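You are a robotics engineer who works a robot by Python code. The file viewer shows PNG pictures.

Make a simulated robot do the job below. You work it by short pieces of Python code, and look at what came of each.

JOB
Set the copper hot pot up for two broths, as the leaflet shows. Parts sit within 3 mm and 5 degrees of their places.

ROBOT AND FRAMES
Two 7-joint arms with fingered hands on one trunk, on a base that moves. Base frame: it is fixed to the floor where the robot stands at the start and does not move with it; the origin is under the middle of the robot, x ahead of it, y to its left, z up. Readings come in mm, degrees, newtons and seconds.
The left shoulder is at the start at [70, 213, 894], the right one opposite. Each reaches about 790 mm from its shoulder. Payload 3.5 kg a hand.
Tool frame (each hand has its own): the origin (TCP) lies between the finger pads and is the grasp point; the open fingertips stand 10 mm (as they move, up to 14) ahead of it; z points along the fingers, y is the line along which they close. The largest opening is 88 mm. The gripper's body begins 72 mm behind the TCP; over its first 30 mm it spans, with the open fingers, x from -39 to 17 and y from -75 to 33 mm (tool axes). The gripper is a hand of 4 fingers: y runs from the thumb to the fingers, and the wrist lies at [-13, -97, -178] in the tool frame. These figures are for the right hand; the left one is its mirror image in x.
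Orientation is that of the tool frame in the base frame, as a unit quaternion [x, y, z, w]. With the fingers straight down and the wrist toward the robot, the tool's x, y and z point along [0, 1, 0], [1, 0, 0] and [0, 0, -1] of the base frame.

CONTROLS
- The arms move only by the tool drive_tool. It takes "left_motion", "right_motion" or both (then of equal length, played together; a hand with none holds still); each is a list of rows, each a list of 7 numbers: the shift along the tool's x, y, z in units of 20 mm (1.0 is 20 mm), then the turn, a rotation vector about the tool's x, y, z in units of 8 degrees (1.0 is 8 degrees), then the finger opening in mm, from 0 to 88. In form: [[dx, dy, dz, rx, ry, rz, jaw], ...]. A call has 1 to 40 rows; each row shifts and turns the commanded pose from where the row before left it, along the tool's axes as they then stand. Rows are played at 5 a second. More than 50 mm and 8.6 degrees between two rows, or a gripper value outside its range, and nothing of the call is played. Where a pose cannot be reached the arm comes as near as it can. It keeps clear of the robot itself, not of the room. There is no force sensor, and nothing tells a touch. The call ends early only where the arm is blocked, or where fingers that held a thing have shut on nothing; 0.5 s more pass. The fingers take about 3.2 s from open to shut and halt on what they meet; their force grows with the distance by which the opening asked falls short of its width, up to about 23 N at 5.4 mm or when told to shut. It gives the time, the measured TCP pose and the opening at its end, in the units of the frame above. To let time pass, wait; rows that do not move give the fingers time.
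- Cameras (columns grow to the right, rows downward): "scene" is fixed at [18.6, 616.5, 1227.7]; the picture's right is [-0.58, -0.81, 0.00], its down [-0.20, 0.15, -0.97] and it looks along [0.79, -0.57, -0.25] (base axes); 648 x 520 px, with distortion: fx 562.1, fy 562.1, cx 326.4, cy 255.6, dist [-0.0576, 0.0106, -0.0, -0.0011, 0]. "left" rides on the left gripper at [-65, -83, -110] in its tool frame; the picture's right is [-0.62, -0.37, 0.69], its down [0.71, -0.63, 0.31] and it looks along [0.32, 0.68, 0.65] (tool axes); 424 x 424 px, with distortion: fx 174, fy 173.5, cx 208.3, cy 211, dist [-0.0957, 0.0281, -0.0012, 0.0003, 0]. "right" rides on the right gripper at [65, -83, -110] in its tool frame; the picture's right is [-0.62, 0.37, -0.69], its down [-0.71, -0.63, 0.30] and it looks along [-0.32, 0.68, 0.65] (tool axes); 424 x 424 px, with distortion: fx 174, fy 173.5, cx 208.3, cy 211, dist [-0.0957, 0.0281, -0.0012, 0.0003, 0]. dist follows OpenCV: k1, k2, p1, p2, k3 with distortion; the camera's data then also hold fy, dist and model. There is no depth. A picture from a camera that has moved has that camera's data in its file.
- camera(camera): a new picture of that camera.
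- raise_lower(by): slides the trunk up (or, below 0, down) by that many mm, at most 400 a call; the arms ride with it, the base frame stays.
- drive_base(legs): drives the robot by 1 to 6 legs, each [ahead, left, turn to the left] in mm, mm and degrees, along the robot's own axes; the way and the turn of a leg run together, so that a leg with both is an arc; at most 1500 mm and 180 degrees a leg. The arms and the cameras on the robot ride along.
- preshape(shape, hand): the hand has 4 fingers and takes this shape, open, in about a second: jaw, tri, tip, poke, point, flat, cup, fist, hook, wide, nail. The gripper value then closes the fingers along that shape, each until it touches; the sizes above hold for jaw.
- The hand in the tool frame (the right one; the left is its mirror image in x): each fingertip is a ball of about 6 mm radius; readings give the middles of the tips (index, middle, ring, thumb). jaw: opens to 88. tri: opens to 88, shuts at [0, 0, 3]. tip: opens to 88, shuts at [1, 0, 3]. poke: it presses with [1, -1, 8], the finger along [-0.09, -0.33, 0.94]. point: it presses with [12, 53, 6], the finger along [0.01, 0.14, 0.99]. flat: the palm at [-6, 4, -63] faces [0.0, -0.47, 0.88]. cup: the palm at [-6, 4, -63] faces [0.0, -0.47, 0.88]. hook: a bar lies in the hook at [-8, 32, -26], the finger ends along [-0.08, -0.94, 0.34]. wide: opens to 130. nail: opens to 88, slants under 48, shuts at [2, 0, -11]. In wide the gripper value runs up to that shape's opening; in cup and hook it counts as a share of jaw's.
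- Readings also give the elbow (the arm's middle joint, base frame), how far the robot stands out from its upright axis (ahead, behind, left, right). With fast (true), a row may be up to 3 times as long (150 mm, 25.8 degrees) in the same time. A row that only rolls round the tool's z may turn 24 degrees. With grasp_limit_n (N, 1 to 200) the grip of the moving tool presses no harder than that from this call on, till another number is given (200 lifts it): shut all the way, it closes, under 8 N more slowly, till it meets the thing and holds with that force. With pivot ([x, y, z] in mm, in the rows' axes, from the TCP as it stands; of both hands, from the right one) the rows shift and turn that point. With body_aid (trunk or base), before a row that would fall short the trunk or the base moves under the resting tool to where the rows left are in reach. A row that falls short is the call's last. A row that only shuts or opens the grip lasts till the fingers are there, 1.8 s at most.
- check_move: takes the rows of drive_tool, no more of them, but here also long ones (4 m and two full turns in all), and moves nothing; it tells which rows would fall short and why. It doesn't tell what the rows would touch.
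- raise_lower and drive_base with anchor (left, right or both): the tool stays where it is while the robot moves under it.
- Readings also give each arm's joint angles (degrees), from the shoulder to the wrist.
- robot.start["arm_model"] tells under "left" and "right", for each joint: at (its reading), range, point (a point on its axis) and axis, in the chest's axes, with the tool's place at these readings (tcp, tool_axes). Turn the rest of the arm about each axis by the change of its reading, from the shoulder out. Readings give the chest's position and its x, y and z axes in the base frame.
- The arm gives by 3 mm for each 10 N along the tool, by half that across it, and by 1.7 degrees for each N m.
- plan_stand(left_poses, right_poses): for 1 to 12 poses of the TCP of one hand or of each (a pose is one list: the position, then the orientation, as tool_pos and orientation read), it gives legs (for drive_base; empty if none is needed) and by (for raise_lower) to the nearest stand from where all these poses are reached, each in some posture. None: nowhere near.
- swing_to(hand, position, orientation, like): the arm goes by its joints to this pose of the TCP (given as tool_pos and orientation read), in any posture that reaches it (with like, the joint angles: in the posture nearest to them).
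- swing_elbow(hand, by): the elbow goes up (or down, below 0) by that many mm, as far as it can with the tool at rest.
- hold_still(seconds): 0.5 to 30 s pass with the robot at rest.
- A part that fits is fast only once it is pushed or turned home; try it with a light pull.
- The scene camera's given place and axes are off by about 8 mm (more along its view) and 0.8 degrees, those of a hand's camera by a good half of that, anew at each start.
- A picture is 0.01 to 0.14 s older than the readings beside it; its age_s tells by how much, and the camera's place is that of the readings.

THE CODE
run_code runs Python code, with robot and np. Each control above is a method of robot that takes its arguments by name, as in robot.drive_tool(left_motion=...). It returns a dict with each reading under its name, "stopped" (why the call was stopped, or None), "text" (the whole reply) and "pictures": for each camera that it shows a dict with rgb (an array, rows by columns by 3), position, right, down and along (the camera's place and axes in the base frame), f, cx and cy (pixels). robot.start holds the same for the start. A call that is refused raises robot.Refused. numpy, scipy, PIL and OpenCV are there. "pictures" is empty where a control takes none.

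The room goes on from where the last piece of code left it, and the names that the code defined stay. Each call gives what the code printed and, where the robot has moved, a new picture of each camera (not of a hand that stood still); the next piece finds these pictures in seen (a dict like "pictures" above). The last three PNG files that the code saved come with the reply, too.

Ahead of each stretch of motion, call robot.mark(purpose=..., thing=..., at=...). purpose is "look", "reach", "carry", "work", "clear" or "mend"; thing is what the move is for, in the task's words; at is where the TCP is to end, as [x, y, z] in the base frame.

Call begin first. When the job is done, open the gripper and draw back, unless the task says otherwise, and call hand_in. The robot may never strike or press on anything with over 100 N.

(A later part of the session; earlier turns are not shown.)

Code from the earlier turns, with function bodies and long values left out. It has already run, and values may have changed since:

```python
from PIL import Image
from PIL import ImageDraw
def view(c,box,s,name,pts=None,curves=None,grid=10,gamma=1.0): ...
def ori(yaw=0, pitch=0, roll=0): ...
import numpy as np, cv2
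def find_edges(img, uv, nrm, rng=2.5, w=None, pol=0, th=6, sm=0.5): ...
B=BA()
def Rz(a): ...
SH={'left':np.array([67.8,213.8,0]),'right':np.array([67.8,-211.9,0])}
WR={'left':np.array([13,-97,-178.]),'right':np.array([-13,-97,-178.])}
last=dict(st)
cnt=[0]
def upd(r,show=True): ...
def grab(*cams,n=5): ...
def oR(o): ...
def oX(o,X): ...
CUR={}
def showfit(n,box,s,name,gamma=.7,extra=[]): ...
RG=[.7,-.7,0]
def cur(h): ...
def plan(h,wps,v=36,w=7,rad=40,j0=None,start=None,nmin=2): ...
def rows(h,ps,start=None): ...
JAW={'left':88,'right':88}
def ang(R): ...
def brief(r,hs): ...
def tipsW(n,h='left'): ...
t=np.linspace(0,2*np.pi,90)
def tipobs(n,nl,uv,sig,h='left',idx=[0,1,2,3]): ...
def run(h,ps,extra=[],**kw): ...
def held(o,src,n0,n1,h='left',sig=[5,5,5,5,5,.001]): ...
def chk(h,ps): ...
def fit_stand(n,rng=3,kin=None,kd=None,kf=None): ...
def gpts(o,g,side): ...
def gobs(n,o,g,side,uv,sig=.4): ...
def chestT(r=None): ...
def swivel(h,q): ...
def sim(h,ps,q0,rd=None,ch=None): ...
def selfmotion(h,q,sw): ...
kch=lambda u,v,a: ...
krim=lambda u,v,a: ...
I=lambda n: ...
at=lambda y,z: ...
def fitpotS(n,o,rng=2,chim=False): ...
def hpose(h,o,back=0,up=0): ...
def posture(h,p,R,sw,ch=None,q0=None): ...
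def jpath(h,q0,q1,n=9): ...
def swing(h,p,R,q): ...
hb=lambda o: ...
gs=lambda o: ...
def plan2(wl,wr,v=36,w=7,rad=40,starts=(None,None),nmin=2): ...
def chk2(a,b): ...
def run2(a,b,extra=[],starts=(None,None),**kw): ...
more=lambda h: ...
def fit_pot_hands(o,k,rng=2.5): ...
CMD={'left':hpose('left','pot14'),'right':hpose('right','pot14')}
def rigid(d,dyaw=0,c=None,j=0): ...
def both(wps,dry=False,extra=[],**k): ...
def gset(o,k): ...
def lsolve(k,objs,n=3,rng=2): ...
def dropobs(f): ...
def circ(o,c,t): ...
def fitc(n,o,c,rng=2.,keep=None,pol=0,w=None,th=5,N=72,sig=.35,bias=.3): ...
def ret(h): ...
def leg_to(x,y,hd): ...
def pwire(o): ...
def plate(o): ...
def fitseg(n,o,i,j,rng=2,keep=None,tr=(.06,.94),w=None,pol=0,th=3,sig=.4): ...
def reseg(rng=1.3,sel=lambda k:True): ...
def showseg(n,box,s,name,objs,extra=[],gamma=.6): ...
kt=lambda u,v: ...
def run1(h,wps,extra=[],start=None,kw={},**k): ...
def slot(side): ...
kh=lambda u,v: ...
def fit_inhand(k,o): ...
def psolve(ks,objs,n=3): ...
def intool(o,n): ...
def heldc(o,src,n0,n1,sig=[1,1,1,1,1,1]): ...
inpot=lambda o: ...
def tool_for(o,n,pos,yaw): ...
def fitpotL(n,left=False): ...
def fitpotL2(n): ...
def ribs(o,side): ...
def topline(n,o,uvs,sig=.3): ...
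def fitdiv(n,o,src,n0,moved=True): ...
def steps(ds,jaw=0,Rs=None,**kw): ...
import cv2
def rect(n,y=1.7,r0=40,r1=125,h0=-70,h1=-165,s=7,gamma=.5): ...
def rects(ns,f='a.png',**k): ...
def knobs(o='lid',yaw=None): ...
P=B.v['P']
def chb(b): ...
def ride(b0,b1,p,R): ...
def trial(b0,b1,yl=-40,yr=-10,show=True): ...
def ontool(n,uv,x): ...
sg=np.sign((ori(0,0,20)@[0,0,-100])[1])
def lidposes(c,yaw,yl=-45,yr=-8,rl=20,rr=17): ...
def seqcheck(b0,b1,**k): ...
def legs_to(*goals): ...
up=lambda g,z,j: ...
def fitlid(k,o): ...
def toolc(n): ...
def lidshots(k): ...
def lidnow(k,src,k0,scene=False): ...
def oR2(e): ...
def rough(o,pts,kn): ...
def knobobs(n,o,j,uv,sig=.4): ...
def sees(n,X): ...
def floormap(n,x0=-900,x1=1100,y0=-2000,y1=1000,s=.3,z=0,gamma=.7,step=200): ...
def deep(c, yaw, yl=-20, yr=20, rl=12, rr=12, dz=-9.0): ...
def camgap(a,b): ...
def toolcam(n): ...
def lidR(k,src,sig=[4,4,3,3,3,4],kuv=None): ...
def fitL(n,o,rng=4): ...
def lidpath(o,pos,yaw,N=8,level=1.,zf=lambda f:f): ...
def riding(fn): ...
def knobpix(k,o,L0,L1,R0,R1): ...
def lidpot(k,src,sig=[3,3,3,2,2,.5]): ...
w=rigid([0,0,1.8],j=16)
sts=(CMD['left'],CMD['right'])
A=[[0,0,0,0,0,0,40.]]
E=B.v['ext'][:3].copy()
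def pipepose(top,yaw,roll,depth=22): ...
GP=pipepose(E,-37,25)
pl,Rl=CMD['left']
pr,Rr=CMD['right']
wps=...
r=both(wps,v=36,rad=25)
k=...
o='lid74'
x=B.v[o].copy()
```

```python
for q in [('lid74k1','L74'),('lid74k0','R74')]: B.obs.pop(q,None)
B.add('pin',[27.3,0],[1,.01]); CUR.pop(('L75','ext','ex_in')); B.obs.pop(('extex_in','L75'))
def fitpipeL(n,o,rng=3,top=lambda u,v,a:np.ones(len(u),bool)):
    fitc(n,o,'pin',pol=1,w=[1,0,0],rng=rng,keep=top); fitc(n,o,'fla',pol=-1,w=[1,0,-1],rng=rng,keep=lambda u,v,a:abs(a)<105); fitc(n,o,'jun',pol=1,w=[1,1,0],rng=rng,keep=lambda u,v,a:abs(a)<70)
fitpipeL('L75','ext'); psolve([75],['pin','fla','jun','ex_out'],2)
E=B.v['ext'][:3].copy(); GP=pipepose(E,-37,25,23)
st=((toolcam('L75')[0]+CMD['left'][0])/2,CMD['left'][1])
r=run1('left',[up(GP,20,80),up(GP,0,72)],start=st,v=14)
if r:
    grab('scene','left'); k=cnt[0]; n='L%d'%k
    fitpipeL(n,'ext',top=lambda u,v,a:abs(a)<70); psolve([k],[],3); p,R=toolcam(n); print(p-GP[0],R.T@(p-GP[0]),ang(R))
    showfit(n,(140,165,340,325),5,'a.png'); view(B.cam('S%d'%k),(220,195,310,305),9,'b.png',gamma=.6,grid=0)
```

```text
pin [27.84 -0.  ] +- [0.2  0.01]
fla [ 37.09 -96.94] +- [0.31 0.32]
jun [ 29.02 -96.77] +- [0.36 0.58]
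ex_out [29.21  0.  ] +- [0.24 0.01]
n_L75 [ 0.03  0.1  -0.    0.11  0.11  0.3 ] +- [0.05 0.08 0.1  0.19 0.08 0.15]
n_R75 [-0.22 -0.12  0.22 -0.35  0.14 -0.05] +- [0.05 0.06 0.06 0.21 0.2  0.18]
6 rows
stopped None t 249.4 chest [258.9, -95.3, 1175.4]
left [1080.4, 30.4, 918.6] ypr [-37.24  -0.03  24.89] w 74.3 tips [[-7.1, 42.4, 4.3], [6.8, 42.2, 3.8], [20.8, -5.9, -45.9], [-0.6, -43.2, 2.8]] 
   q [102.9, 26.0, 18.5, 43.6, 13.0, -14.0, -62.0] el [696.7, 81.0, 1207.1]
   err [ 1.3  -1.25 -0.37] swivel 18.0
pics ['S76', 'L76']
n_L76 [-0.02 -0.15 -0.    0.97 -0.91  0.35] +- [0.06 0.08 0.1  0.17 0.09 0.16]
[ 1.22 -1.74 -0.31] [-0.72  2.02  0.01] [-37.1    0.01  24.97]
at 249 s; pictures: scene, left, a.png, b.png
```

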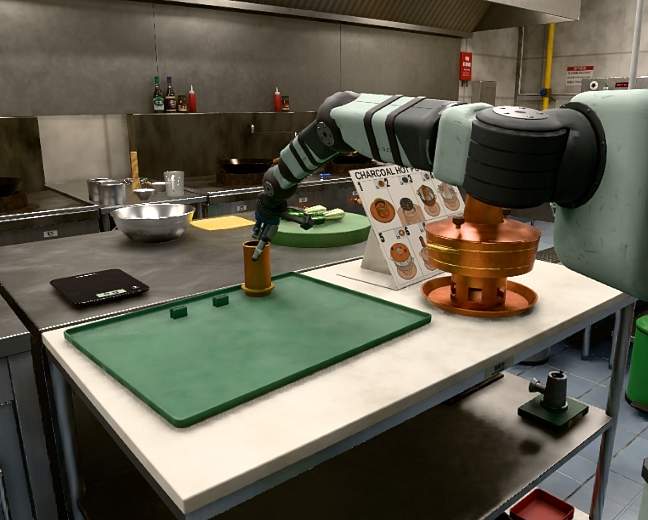

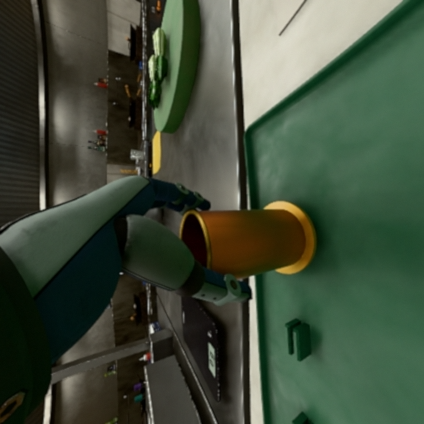

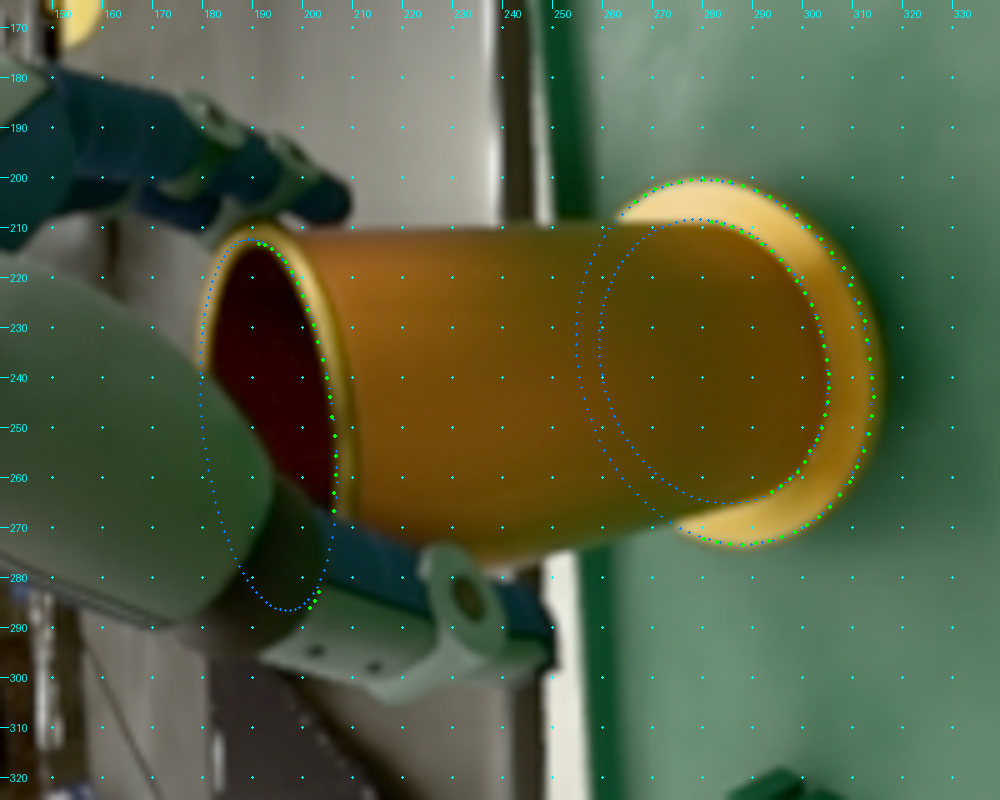

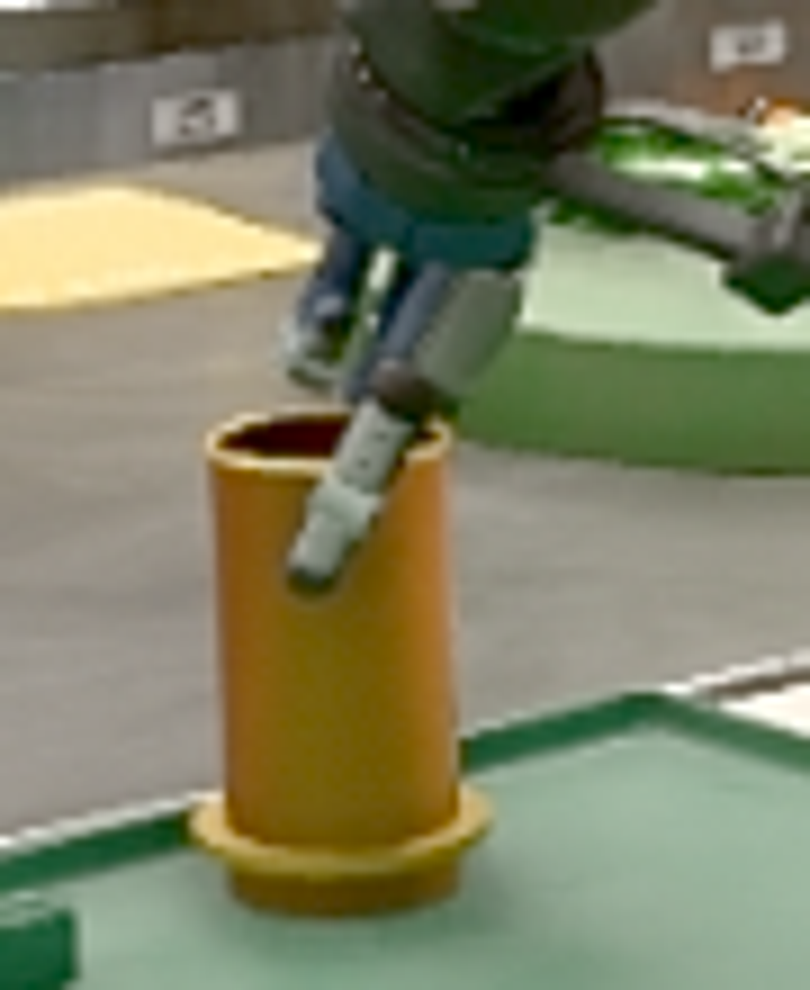

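```python
st=(toolcam('L76')[0],CMD['left'][1])
r=run1('left',[(GP[0]-[0,0,2.5],GP[1],66)],extra=[0],start=st,nmin=1,kw=dict(grasp_limit_n=16))
grab('scene','left'); k=cnt[0]
def pipenow(k,src,sig=[3,3,3,3,3,.01]):
    o='ex%d'%k; n='L%d'%k
    if isinstance(src,str): B.add(o,B.v[src].copy(),sig)
    else: heldc(o,'ex%d'%src,'L%d'%src,n,sig)
    fitpipeL(n,o,rng=5,top=lambda u,v,a:(v<236)|(u>198)&(v<260)); psolve([k],[o],3); p,R=toolcam(n)
    print('top in tool',R.T@(B.v[o][:3]-p),'bottom in tool',R.T@(oX(o,[0,0,-115])[0]-p)); return o
o=pipenow(k,'ext')
FP=pipepose(np.r_[P[:2],1165],-82,25,25.5)
robot.mark(purpose='carry',thing='chimney pipe',at=[float(x) for x in FP[0]])
p,R=CMD['left']; r=run1('left',[(p+[0,0,16],R,0)],v=7)
grab('scene','left'); k=cnt[0]; o=pipenow(k,k-1)
showfit('L%d'%k,(140,165,340,325),5,'a.png'); view(B.cam('S%d'%k),(220,190,310,305),9,'b.png',gamma=.6,grid=0,curves=[circ(o,c,t) for c in('ex_out','fla','spi')])
```

```text
2 rows
stopped None t 251.7 chest [259.0, -95.2, 1175.4]
left [1079.9, 32.1, 914.7] ypr [-37.24  -0.03  24.89] w 53.6 tips [[-7.9, 31.0, 3.2], [6.4, 30.7, 3.6], [20.8, -6.8, -51.0], [0.2, -34.0, 2.6]] 
   q [103.0, 26.3, 18.4, 44.3, 12.9, -13.5, -62.0] el [696.6, 84.2, 1209.0]
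   err [ 0.8   0.45 -1.77] swivel 18.0
pics ['S77', 'L77']
ex77 [1079.95   34.26  938.84   -0.25    0.64    0.  ] +- [0.73 0.36 0.41 0.17 0.35 0.01]
n_L77 [ 0.   -0.   -0.   -0.   -0.01  0.  ] +- [0.1  0.1  0.1  0.25 0.25 0.25]
top in tool [ 11.49  -0.59 -18.9 ] bottom in tool [-37.8   -1.24  85.  ]
5 rows
stopped None t 253.1 chest [260.8, -95.4, 1175.8]
left [1078.4, 32.3, 932.7] ypr [-37.26  -0.08  24.79] w 53.3 tips [[-6.8, 30.7, 4.0], [8.1, 30.9, 3.1], [20.7, -4.4, -55.1], [-1.0, -33.9, 2.7]] 
   q [106.0, 26.6, 17.8, 46.6, 13.8, -13.7, -62.2] el [693.1, 88.7, 1221.5]
   err [-0.7   0.65  0.23] swivel 19.0
pics ['S78', 'L78']
ex78 [1077.78   34.57  954.2    -0.02    0.26    0.12] +- [0.74 0.36 0.41 0.17 0.34 0.01]
n_L78 [-0.  0.  0. -0. -0.  0.] +- [0.1  0.1  0.1  0.25 0.25 0.25]
top in tool [ 11.51  -0.57 -18.56] bottom in tool [-37.2   -0.74  85.61]
at 253 s; pictures: scene, left, a.png, b.png
```

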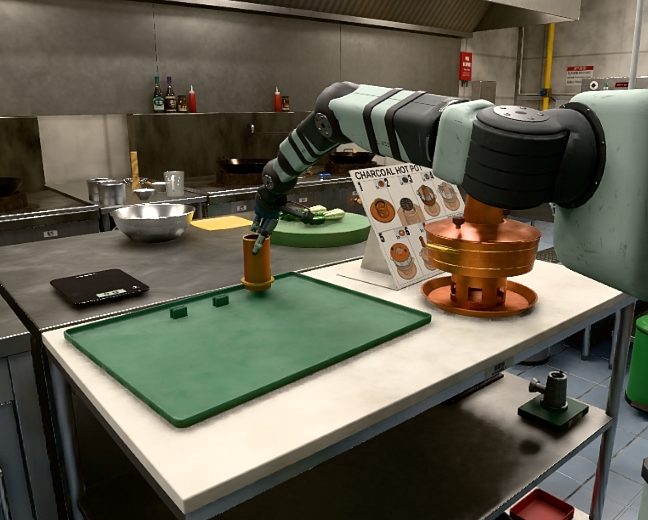

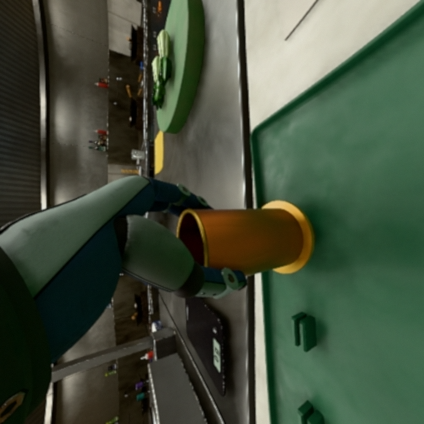

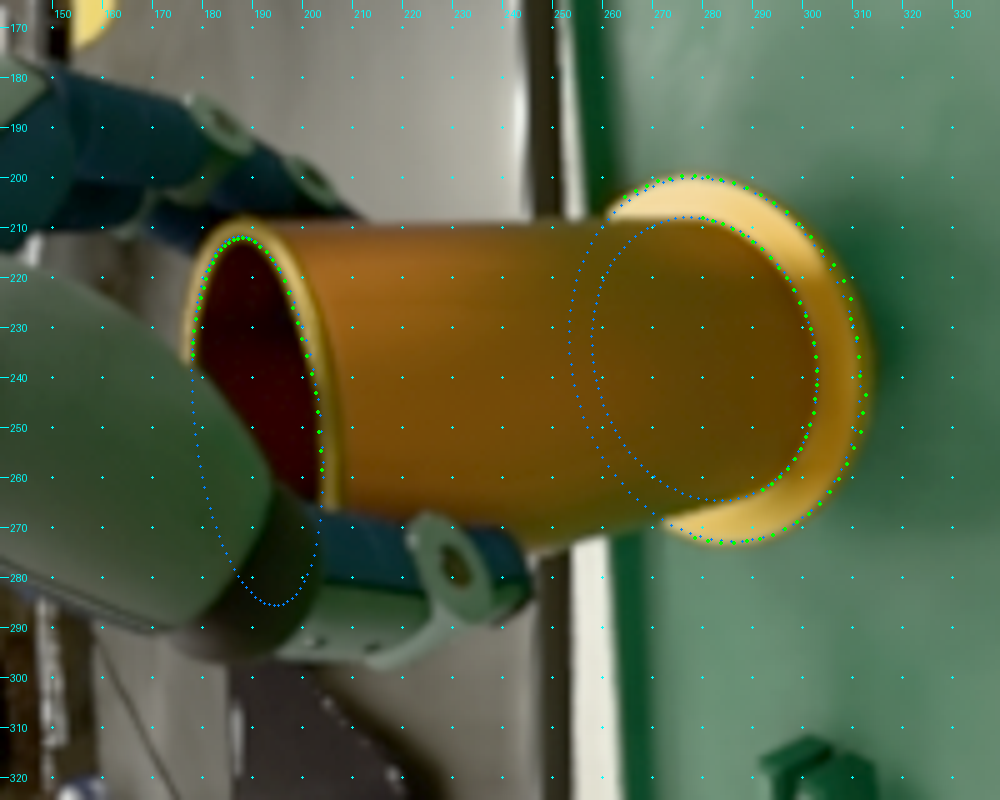

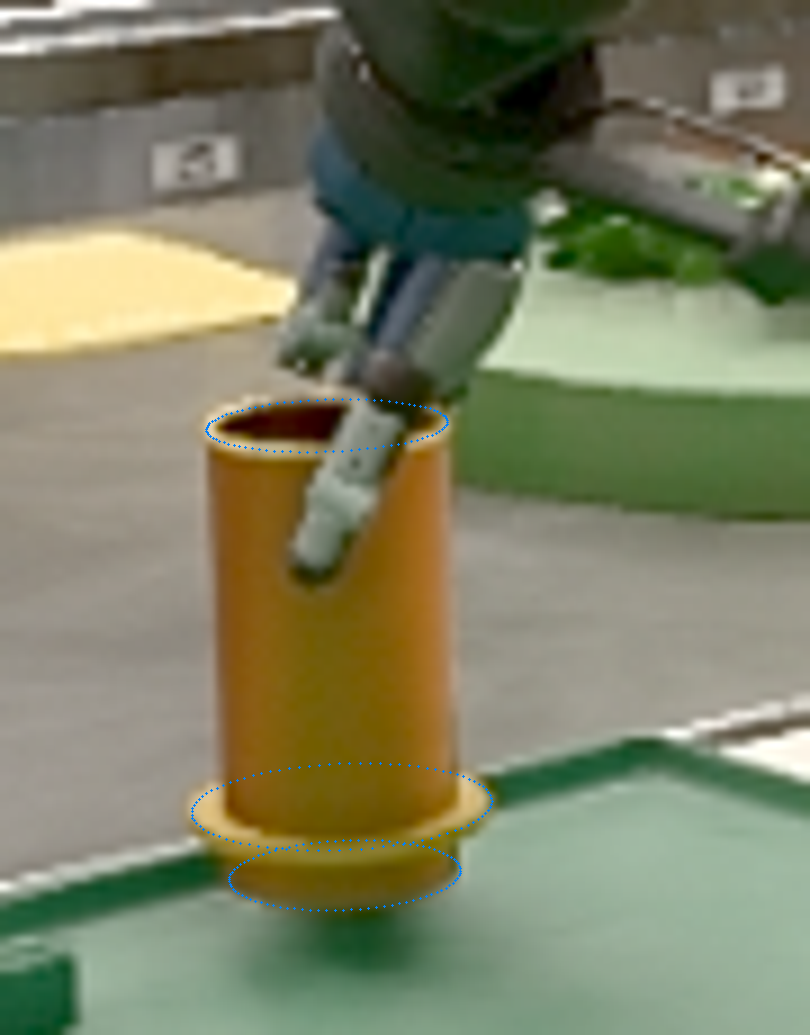

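```python
o='ex78'; p,R=toolcam('L78'); D=Rz(-45); top=np.r_[P[:2],P[2]+15+115]; tp=top+D@(p-B.v[o][:3]); RF=D@CMD['left'][1]; print(tp,ang(RF))
R0=CMD['left'][1]
r=run1('left',[(np.array([1048,18,1020.]),Rz(-6)@R0,0),(np.array([905,-120,1165.]),Rz(-26)@R0,0),(np.array([790,-285,1184.]),Rz(-41)@R0,0),(tp,RF,0)],start=(p,R0),v=32,rad=50)
if r:
    grab('scene','left','right'); k=cnt[0]; o=pipenow(k,k-1); print('bottom - chimney',oX(o,[0,0,-115])[0]-P[:3])
    ex=[circ('P',c,t) for c in('ch_in','ch_out')]+[circ('lid74',c,t) for c in('lid_in','lid_out')]
    showfit('L%d'%k,(150,110,400,360),4,'a.png',extra=ex); view(B.cam('R%d'%k),(220,0,380,160),6.4,'b.png',gamma=.7,curves=ex[:1]+[circ(o,c,t[::2]) for c in('ex_out','fla','spi')])
```

```text
[ 756.87 -332.78 1171.56] [-82.  -0.  25.]
21 rows
stopped None t 258.5 chest [258.3, -96.8, 1175.2]
left [757.5, -331.6, 1171.3] ypr [-82.01   0.01  25.01] w 52.3 tips [[-8.0, 30.0, 3.7], [6.4, 31.4, 2.8], [20.7, -4.4, -55.1], [0.4, -33.6, 2.8]] 
   q [150.6, 3.0, 44.2, 91.4, 23.5, -19.2, -55.3] el [552.4, 5.3, 1423.5]
   err [ 0.63  1.18 -0.26] swivel 21.0
pics ['S79', 'L79', 'R79']
ex79 [ 760.06 -329.75 1191.76    0.38    0.32  -45.  ] +- [0.73 0.44 0.42 0.2  0.34 0.01]
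n_L79 [-0. -0.  0. -0.  0. -0.] +- [0.1  0.1  0.1  0.25 0.25 0.25]
n_R79 [0. 0. 0. 0. 0. 0.] +- [0.1  0.1  0.1  0.25 0.25 0.25]
top in tool [ 11.8   -0.25 -18.6 ] bottom in tool [-37.4   -1.09  85.34]
bottom - chimney [ 0.03  2.91 13.53]
at 259 s; pictures: scene, left, a.png, b.png
```

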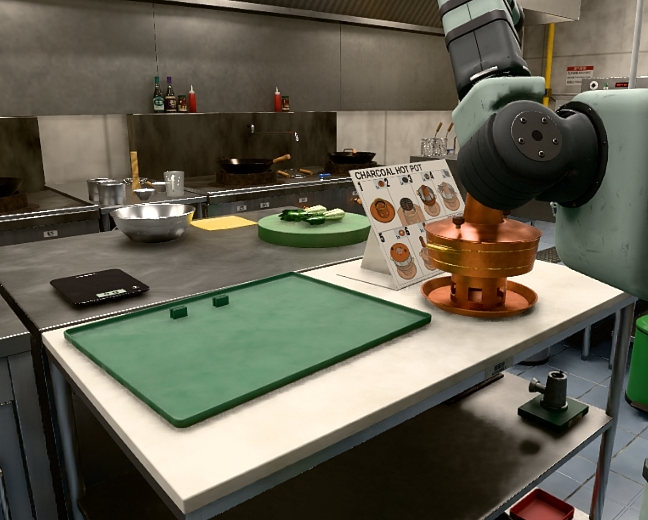

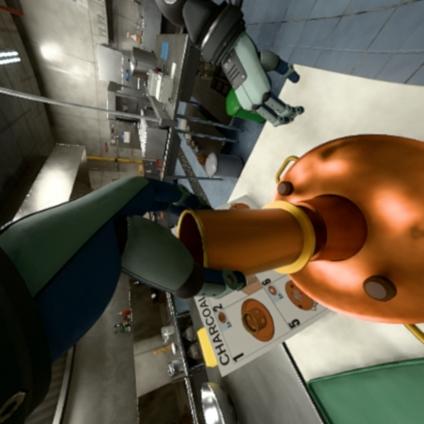

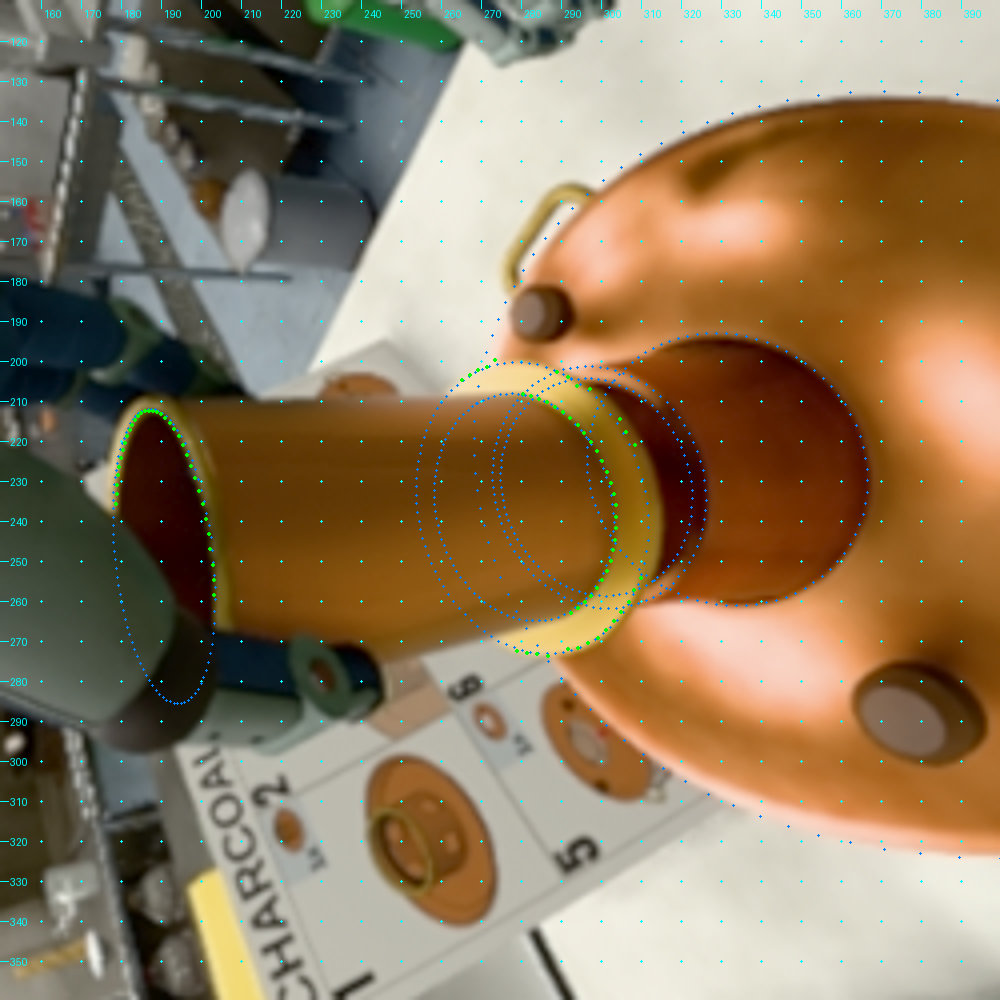

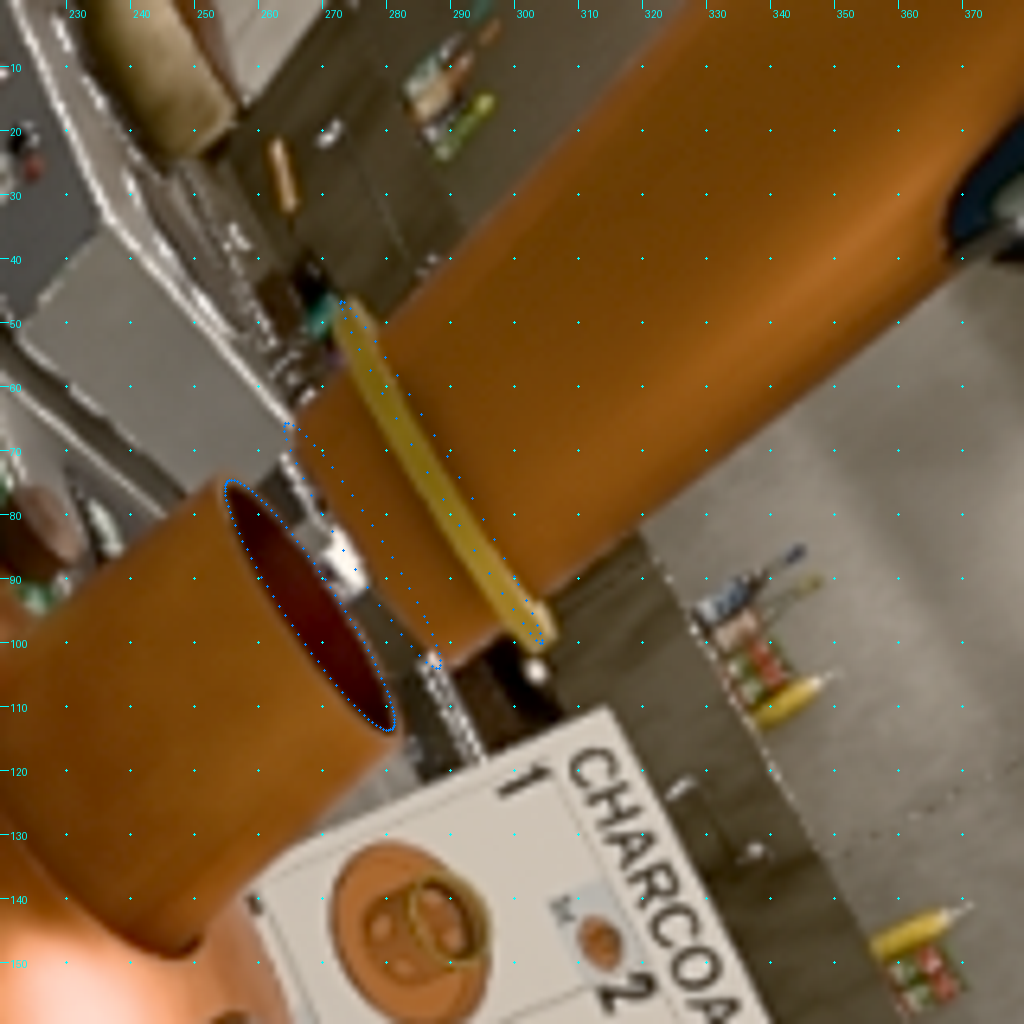

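```python
from scipy import ndimage as ndi
def side(n,s0=-60,s1=60,h0=140,h1=-80,s=5):
    c=B.Rp(n)[1]; d=P[:3]-c; d[2]=0; d/=np.linalg.norm(d); rt=np.array([d[1],-d[0],0])
    ss,hh=np.meshgrid(np.arange(s0,s1,1/s),np.arange(h0,h1,-1/s)); X=P[:3]+ss[...,None]*rt+hh[...,None]*[0,0,1.]
    uv=B.proj(n,X.reshape(-1,3)).reshape(*ss.shape,2).astype(np.float32); return cv2.remap(B.pics[n]['c']['rgb'].astype(np.float32),uv[...,0],uv[...,1],cv2.INTER_CUBIC),ss[0],hh[:,0],rt
def sideim(ns,f='a.png',**k):
    ims=[]
    for n in ns:
        a,ss,hh,rt=side(n,**k); im=Image.fromarray((255*(np.clip(a,0,255)/255.)**.65).astype(np.uint8)); d=ImageDraw.Draw(im); sc=1/(ss[1]-ss[0])
        for s_ in range(int(ss[0]),int(ss[-1]),10):
            d.text(((s_-ss[0])*sc,0),str(s_),fill=(0,255,255))
            for h_ in range(int(hh[0]),int(hh[-1]),-10):
                x,y=(s_-ss[0])*sc,(hh[0]-h_)*sc; d.ellipse([x-1,y-1,x+1,y+1],fill=(0,255,255)); d.text((2,y),str(h_),fill=(0,255,255))
        ims.append(im)
    W=Image.new('RGB',(sum(i.width for i in ims),ims[0].height)); [W.paste(im,(i*ims[0].width,0)) for i,im in enumerate(ims)]; W.save(f)
def sil(n,o,r,hs,w,rng=3,sides=(1,-1),taper=0,sig=.4,th=3):
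    hs=np.array(hs,float)
    for sd in sides:
        def f(sd=sd):
            c=oR(o).T@(B.Rp(n)[1]-B.v[o][:3]); rr=B.v[r][0]; a=np.arctan2(c[1],c[0])+sd*np.arccos((rr-taper*c[2])/np.hypot(c[0],c[1])); R_=rr-taper*hs; return oX(o,np.c_[R_*np.cos(a),R_*np.sin(a),hs])
        uv=B.proj(n,f()); d=np.gradient(uv,axis=0); d/=np.linalg.norm(d,axis=1)[:,None]; nr=np.c_[d[:,1],-d[:,0]]; nr*=np.sign(((uv-B.proj(n,oX(o,np.c_[0*hs,0*hs,hs])))*nr).sum())
        e,ok,m=find_edges(B.pics[n]['c']['rgb'],uv,nr,rng,w=w,pol=-1,th=th); ok&=(uv[:,1]>4)
        b='b_%s_sil%s'%(n,o)
        if b not in B.v: B.add(b,0,1.)
        B.obs[(o+'sil%d'%sd,n)]=(B.cdeps(n)+[o,r,b],(lambda f=f,e=e,nr=nr,ok=ok,b=b:((((B.proj(n,f())-e)*nr).sum(1)+B.v[b][0])/sig)[ok]))
def align(k,o):
    L,R='L%d'%k,'R%d'%k
    fitc(L,'P','ch_in',pol=1,w=[1,1,0],rng=3,keep=lambda u,v,a:abs(a)<62,th=3); fitc(L,'lid74','lid_in',pol=1,w=[1,0,0],rng=3,keep=lambda u,v,a:abs(a)<110); fitc(L,'lid74','lid_out',pol=-1,w=RG,rng=4,N=120,keep=lambda u,v,a:(u>325)&(u<395))
    fitc(R,'P','ch_in',pol=1,w=[1,0,0],rng=2,keep=lambda u,v,a:abs(a)<100); fitc(R,'lid74','lid_in',pol=1,w=[1,0,0],rng=2.5,keep=lambda u,v,a:abs(a)<85); fitc(R,'lid74','lid_out',pol=-1,w=RG,rng=2.5,N=160,keep=lambda u,v,a:(v<92)&(u<215),th=3)
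    for it in range(2):
        sil(R,o,'ex_out',np.r_[-112,-109,-106,np.arange(-90,-44,4)],RG); sil(R,'P','ch_out',np.arange(-50,-2,4),RG,taper=.128); psolve([k],[o],1)
    b=oX(o,[0,0,-115])[0]-P[:3]; print('bottom - chimney',b,'top',B.v[o][:3]-P[:3]); return b
b=align(79,'ex79'); sideim(['L79','R79'],h0=150,h1=-130,s=4)
a,ss,hh,rt=side('R79'); g=a@np.array([1,-1,0.]); print('right dir',rt)
for h0,h1 in((-45,-35),(-25,-15),(-12,-5),(16,24),(38,48),(55,65),(70,78)):
    pr=g[(hh>h0)&(hh<h1)].mean(0); dp=np.gradient(ndi.gaussian_filter1d(pr,3)); i=np.argmax(np.where((ss<-24)&(ss>-45),dp,-9)); j=np.argmin(np.where((ss>24)&(ss<45),dp,9)); print(h0,h1,round(ss[i],1),round(ss[j],1),'mid',round((ss[i]+ss[j])/2,2))
```

```text
ex79 [ 759.12 -329.22 1192.79   -0.03   -0.06  -45.  ] +- [0.34 0.22 0.26 0.11 0.19 0.01]
n_L79 [-0.16  0.08 -0.    0.14 -0.13  0.5 ] +- [0.06 0.06 0.1  0.17 0.16 0.22]
n_R79 [ 0.02 -0.03  0.12 -0.3  -0.09  0.4 ] +- [0.06 0.07 0.06 0.22 0.21 0.19]
  res ('ex79fla', 'L79') 27 1.87 
ex79 [ 759.13 -329.22 1192.79   -0.03   -0.08  -45.  ] +- [0.34 0.22 0.26 0.11 0.19 0.01]
n_L79 [-0.16  0.08 -0.    0.13 -0.12  0.5 ] +- [0.06 0.06 0.1  0.17 0.16 0.22]
n_R79 [ 0.03 -0.03  0.12 -0.3  -0.09  0.4 ] +- [0.06 0.07 0.06 0.22 0.21 0.19]
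  res ('ex79fla', 'L79') 26 1.75 
bottom - chimney [-0.11  2.61 14.55] top [ -0.26   2.68 129.55]
right dir [ 0.68 -0.74  0.  ]
-45 -35 -38.8 38.8 mid 0.0
-25 -15 -36.4 36.6 mid 0.1
-12 -5 -34.8 35.0 mid 0.1
16 24 -31.2 27.4 mid -1.9
38 48 -31.6 27.2 mid -2.2
55 65 -31.2 27.2 mid -2.0
70 78 -31.2 26.8 mid -2.2
at 259 s; pictures: a.png
```

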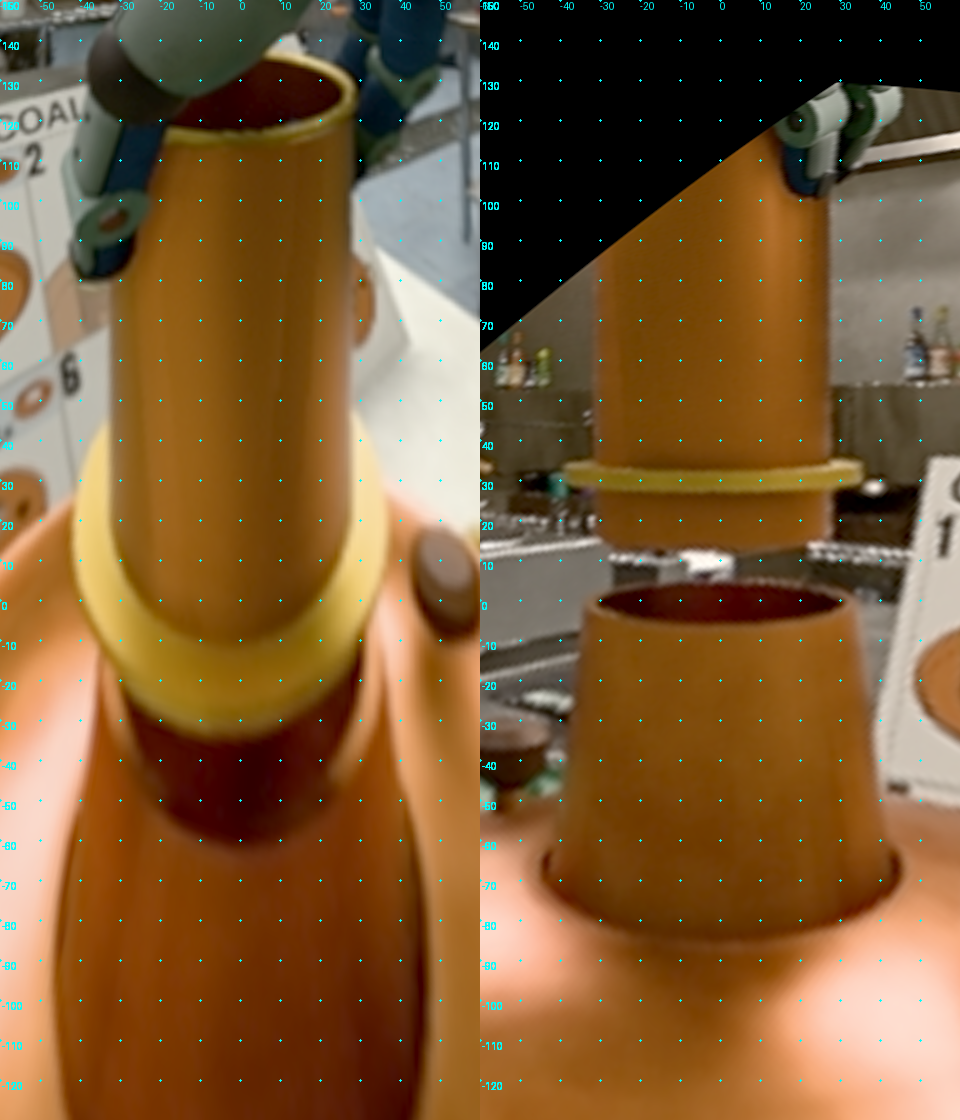

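```python
p,R=CMD['left']; d=np.r_[-b[:2],0]
r=run1('left',[(p+d+[0,0,-6],R,0),(p+d+[0,0,-11.3],R,0)],v=5,rad=3)
grab('scene','left','right'); k=cnt[0]; o=pipenow(k,k-1); b=align(k,o); sideim(['L%d'%k,'R%d'%k],h0=150,h1=-130,s=4)
```

```text
5 rows
stopped None t 259.8 chest [258.2, -96.8, 1175.2]
left [758.5, -331.9, 1158.4] ypr [-82.01   0.01  25.01] w 52.3 tips [[-8.0, 30.0, 3.7], [6.4, 31.4, 2.8], [20.7, -4.4, -55.1], [0.4, -33.6, 2.8]] 
   q [149.6, 2.6, 44.0, 92.2, 23.1, -17.4, -55.0] el [554.8, 4.9, 1422.3]
   err [ 1.52  3.5  -1.86] swivel 21.0
pics ['S80', 'L80', 'R80']
ex80 [ 760.23 -331.58 1181.58    0.3     0.33  -44.87] +- [0.72 0.44 0.42 0.2  0.35 0.01]
n_L80 [-0.   -0.    0.   -0.01  0.    0.  ] +- [0.1  0.1  0.1  0.25 0.25 0.25]
n_R80 [0. 0. 0. 0. 0. 0.] +- [0.1  0.1  0.1  0.25 0.25 0.25]
  res ('ex79fla', 'L79') 26 1.75 
  res ('ex80fla', 'L80') 26 1.93 
top in tool [ 11.7   -0.42 -18.72] bottom in tool [-37.52  -1.23  85.22]
ex80 [ 759.09 -331.   1182.38   -0.03   -0.08  -44.87] +- [0.34 0.22 0.26 0.11 0.19 0.01]
n_L80 [-0.06  0.15 -0.   -0.1  -0.01  0.26] +- [0.06 0.06 0.1  0.18 0.17 0.22]
n_R80 [ 0.04 -0.07  0.11 -0.25 -0.04  0.43] +- [0.06 0.07 0.06 0.22 0.21 0.19]
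  res ('ex79fla', 'L79') 26 1.75 
  res ('ex80fla', 'L80') 24 1.92 
ex80 [ 759.11 -330.96 1182.35   -0.04   -0.06  -44.87] +- [0.34 0.23 0.26 0.11 0.19 0.01]
n_L80 [-0.07  0.16 -0.   -0.08  0.02  0.24] +- [0.06 0.06 0.1  0.18 0.17 0.22]
n_R80 [ 0.04 -0.07  0.12 -0.25 -0.04  0.43] +- [0.06 0.07 0.06 0.22 0.21 0.19]
  res ('ex79fla', 'L79') 26 1.75 
  res ('ex80fla', 'L80') 25 1.96 
bottom - chimney [-0.17  0.85  4.12] top [ -0.28   0.93 119.12]
at 260 s; pictures: scene, left, a.png
```

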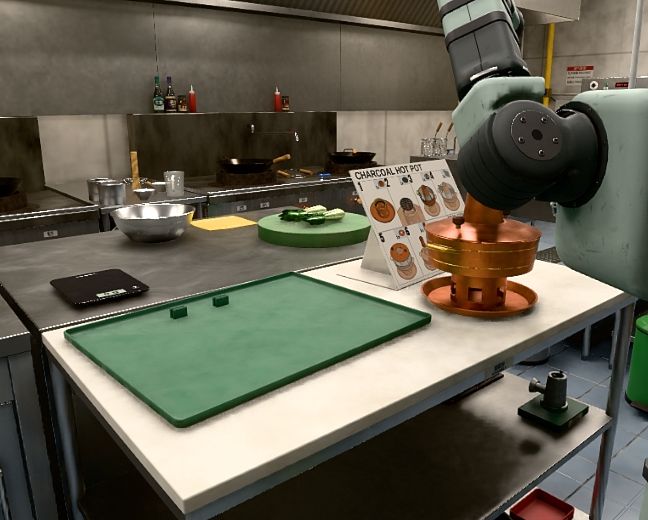

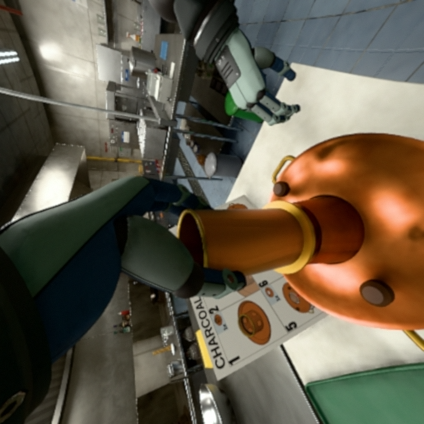

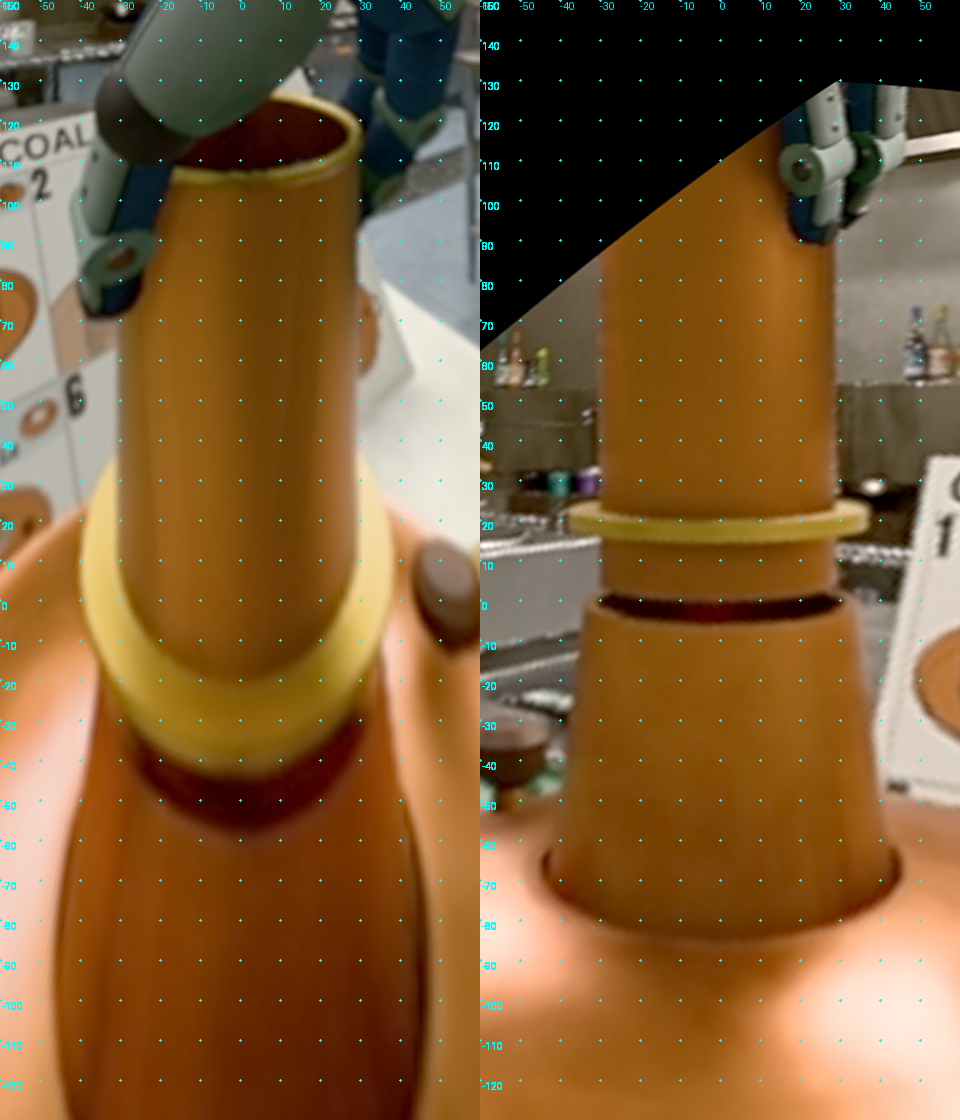

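```python
p,R=CMD['left']; d=np.r_[.15,-.95,0]
r=run1('left',[(p+d+[0,0,-2],R,0),(p+d+[0,0,-8],R,0)],v=3,rad=1)
grab('scene','left','right'); k=cnt[0]; o=pipenow(k,k-1)
def align2(k,o):
    L,R='L%d'%k,'R%d'%k
    fitc(L,'lid74','lid_in',pol=1,w=[1,0,0],rng=3,keep=lambda u,v,a:abs(a)<110); fitc(L,'lid74','lid_out',pol=-1,w=RG,rng=4,N=120,keep=lambda u,v,a:(u>325)&(u<395))
    fitc(R,'lid74','lid_in',pol=1,w=[1,0,0],rng=2.5,keep=lambda u,v,a:abs(a)<85); fitc(R,'lid74','lid_out',pol=-1,w=RG,rng=2.5,N=160,keep=lambda u,v,a:(v<92)&(u<215),th=3)
    for it in range(2):
        sil(R,o,'ex_out',np.arange(-90,-44,4),RG); sil(R,'P','ch_out',np.arange(-50,-8,4),RG,taper=.128); psolve([k],[o],1)
    b=oX(o,[0,0,-115])[0]-P[:3]; print('bottom - chimney',b,'top',B.v[o][:3]-P[:3]); return b
b=align2(k,o)
if b[2]<-2.5:
    p,R=CMD['left']; r=run1('left',[(p+np.r_[-.6*b[:2],-13.7-b[2]-1.5],R,0)],v=4.5)
    grab('scene','left','right'); k=cnt[0]; o=pipenow(k,k-1); b=align2(k,o)
sideim(['L%d'%k,'R%d'%k],h0=150,h1=-130,s=4)
```

```text
5 rows
stopped None t 260.9 chest [258.2, -96.7, 1175.2]
left [758.1, -335.3, 1151.7] ypr [-82.26  -0.04  25.01] w 52.3 tips [[-8.0, 30.0, 3.7], [6.4, 31.4, 2.8], [20.7, -4.4, -55.1], [0.4, -33.6, 2.8]] 
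   q [148.9, 2.4, 43.8, 92.7, 22.9, -16.3, -54.8] el [557.7, 4.0, 1418.1]
   err [ 0.97  1.05 -0.56] swivel 21.0
pics ['S81', 'L81', 'R81']
ex81 [ 758.82 -334.16 1172.96    0.59    0.33  -45.04] +- [0.74 0.45 0.42 0.21 0.35 0.01]
n_L81 [-0.   -0.    0.   -0.01  0.01  0.01] +- [0.1  0.1  0.1  0.25 0.25 0.25]
n_R81 [0. 0. 0. 0. 0. 0.] +- [0.1  0.1  0.1  0.25 0.25 0.25]
  res ('ex79fla', 'L79') 26 1.75 
  res ('ex80fla', 'L80') 25 1.96 
  res ('ex81fla', 'L81') 22 1.94 
top in tool [ 11.9   -0.18 -18.38] bottom in tool [-37.33  -1.43  85.55]
ex81 [ 758.68 -333.36 1173.69    0.51   -0.03  -45.04] +- [0.39 0.24 0.27 0.14 0.23 0.01]
n_L81 [ 0.09 -0.07 -0.    0.5   0.51  0.43] +- [0.06 0.07 0.1  0.18 0.17 0.21]
n_R81 [ 0.02  0.01  0.1  -0.14  0.11  0.16] +- [0.06 0.08 0.06 0.22 0.22 0.21]
  res ('ex79fla', 'L79') 26 1.75 
  res ('ex80fla', 'L80') 25 1.96 
  res ('ex81fla', 'L81') 21 1.89 
ex81 [ 758.64 -333.35 1173.7     0.49   -0.06  -45.04] +- [0.39 0.24 0.27 0.14 0.23 0.01]
n_L81 [ 0.09 -0.07 -0.    0.5   0.51  0.43] +- [0.06 0.07 0.1  0.18 0.17 0.22]
n_R81 [ 0.02  0.01  0.1  -0.14  0.11  0.16] +- [0.06 0.08 0.06 0.22 0.22 0.21]
  res ('ex79fla', 'L79') 26 1.75 
  res ('ex80fla', 'L80') 25 1.96 
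  res ('ex81fla', 'L81') 21 1.91 
bottom - chimney [-0.65 -0.47 -4.53] top [ -0.76  -1.45 110.47]
5 rows
stopped None t 262.2 chest [258.3, -96.9, 1175.2]
left [757.9, -334.7, 1141.2] ypr [-82.26  -0.04  25.01] w 53.4 tips [[-7.0, 30.2, 3.6], [6.4, 31.4, 2.8], [20.7, -4.4, -55.1], [0.4, -33.6, 2.8]] 
   q [148.1, 2.4, 43.4, 93.8, 22.5, -14.4, -54.7] el [560.5, 2.7, 1415.9]
   err [ 0.38  1.37 -0.38] swivel 21.0
pics ['S82', 'L82', 'R82']
ex82 [ 760.33 -333.81 1162.22    0.6     0.75  -44.98] +- [0.71 0.43 0.41 0.21 0.35 0.01]
n_L82 [-0.   -0.    0.   -0.01  0.    0.  ] +- [0.1  0.1  0.1  0.25 0.25 0.25]
n_R82 [0. 0. 0. 0. 0. 0.] +- [0.1  0.1  0.1  0.25 0.25 0.25]
  res ('ex79fla', 'L79') 26 1.75 
  res ('ex80fla', 'L80') 25 1.96 
  res ('ex81fla', 'L81') 21 1.91 
top in tool [ 12.02  -0.14 -18.46] bottom in tool [-37.85  -1.6   85.15]
ex82 [ 759.74 -332.78 1163.07    0.44    0.31  -44.98] +- [0.38 0.24 0.26 0.14 0.22 0.01]
n_L82 [ 0.09  0.03 -0.    0.32  0.6   0.4 ] +- [0.06 0.07 0.1  0.18 0.17 0.21]
n_R82 [ 0.02  0.02  0.1  -0.14  0.11  0.12] +- [0.06 0.08 0.06 0.22 0.22 0.21]
  res ('ex79fla', 'L79') 26 1.75 
  res ('ex80fla', 'L80') 25 1.96 
  res ('ex81fla', 'L81') 21 1.91 
ex82 [ 759.79 -332.8  1163.05    0.46    0.35  -44.98] +- [0.38 0.24 0.26 0.14 0.22 0.01]
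n_L82 [ 0.09  0.03 -0.    0.32  0.6   0.41] +- [0.06 0.07 0.1  0.18 0.17 0.21]
n_R82 [ 0.02  0.02  0.1  -0.14  0.1   0.12] +- [0.06 0.08 0.06 0.22 0.22 0.21]
  res ('ex79fla', 'L79') 26 1.75 
  res ('ex80fla', 'L80') 25 1.96 
  res ('ex81fla', 'L81') 21 1.91 
bottom - chimney [ -0.3    0.02 -15.18] top [ 0.4  -0.9  99.82]
at 262 s; pictures: scene, left, a.png
```

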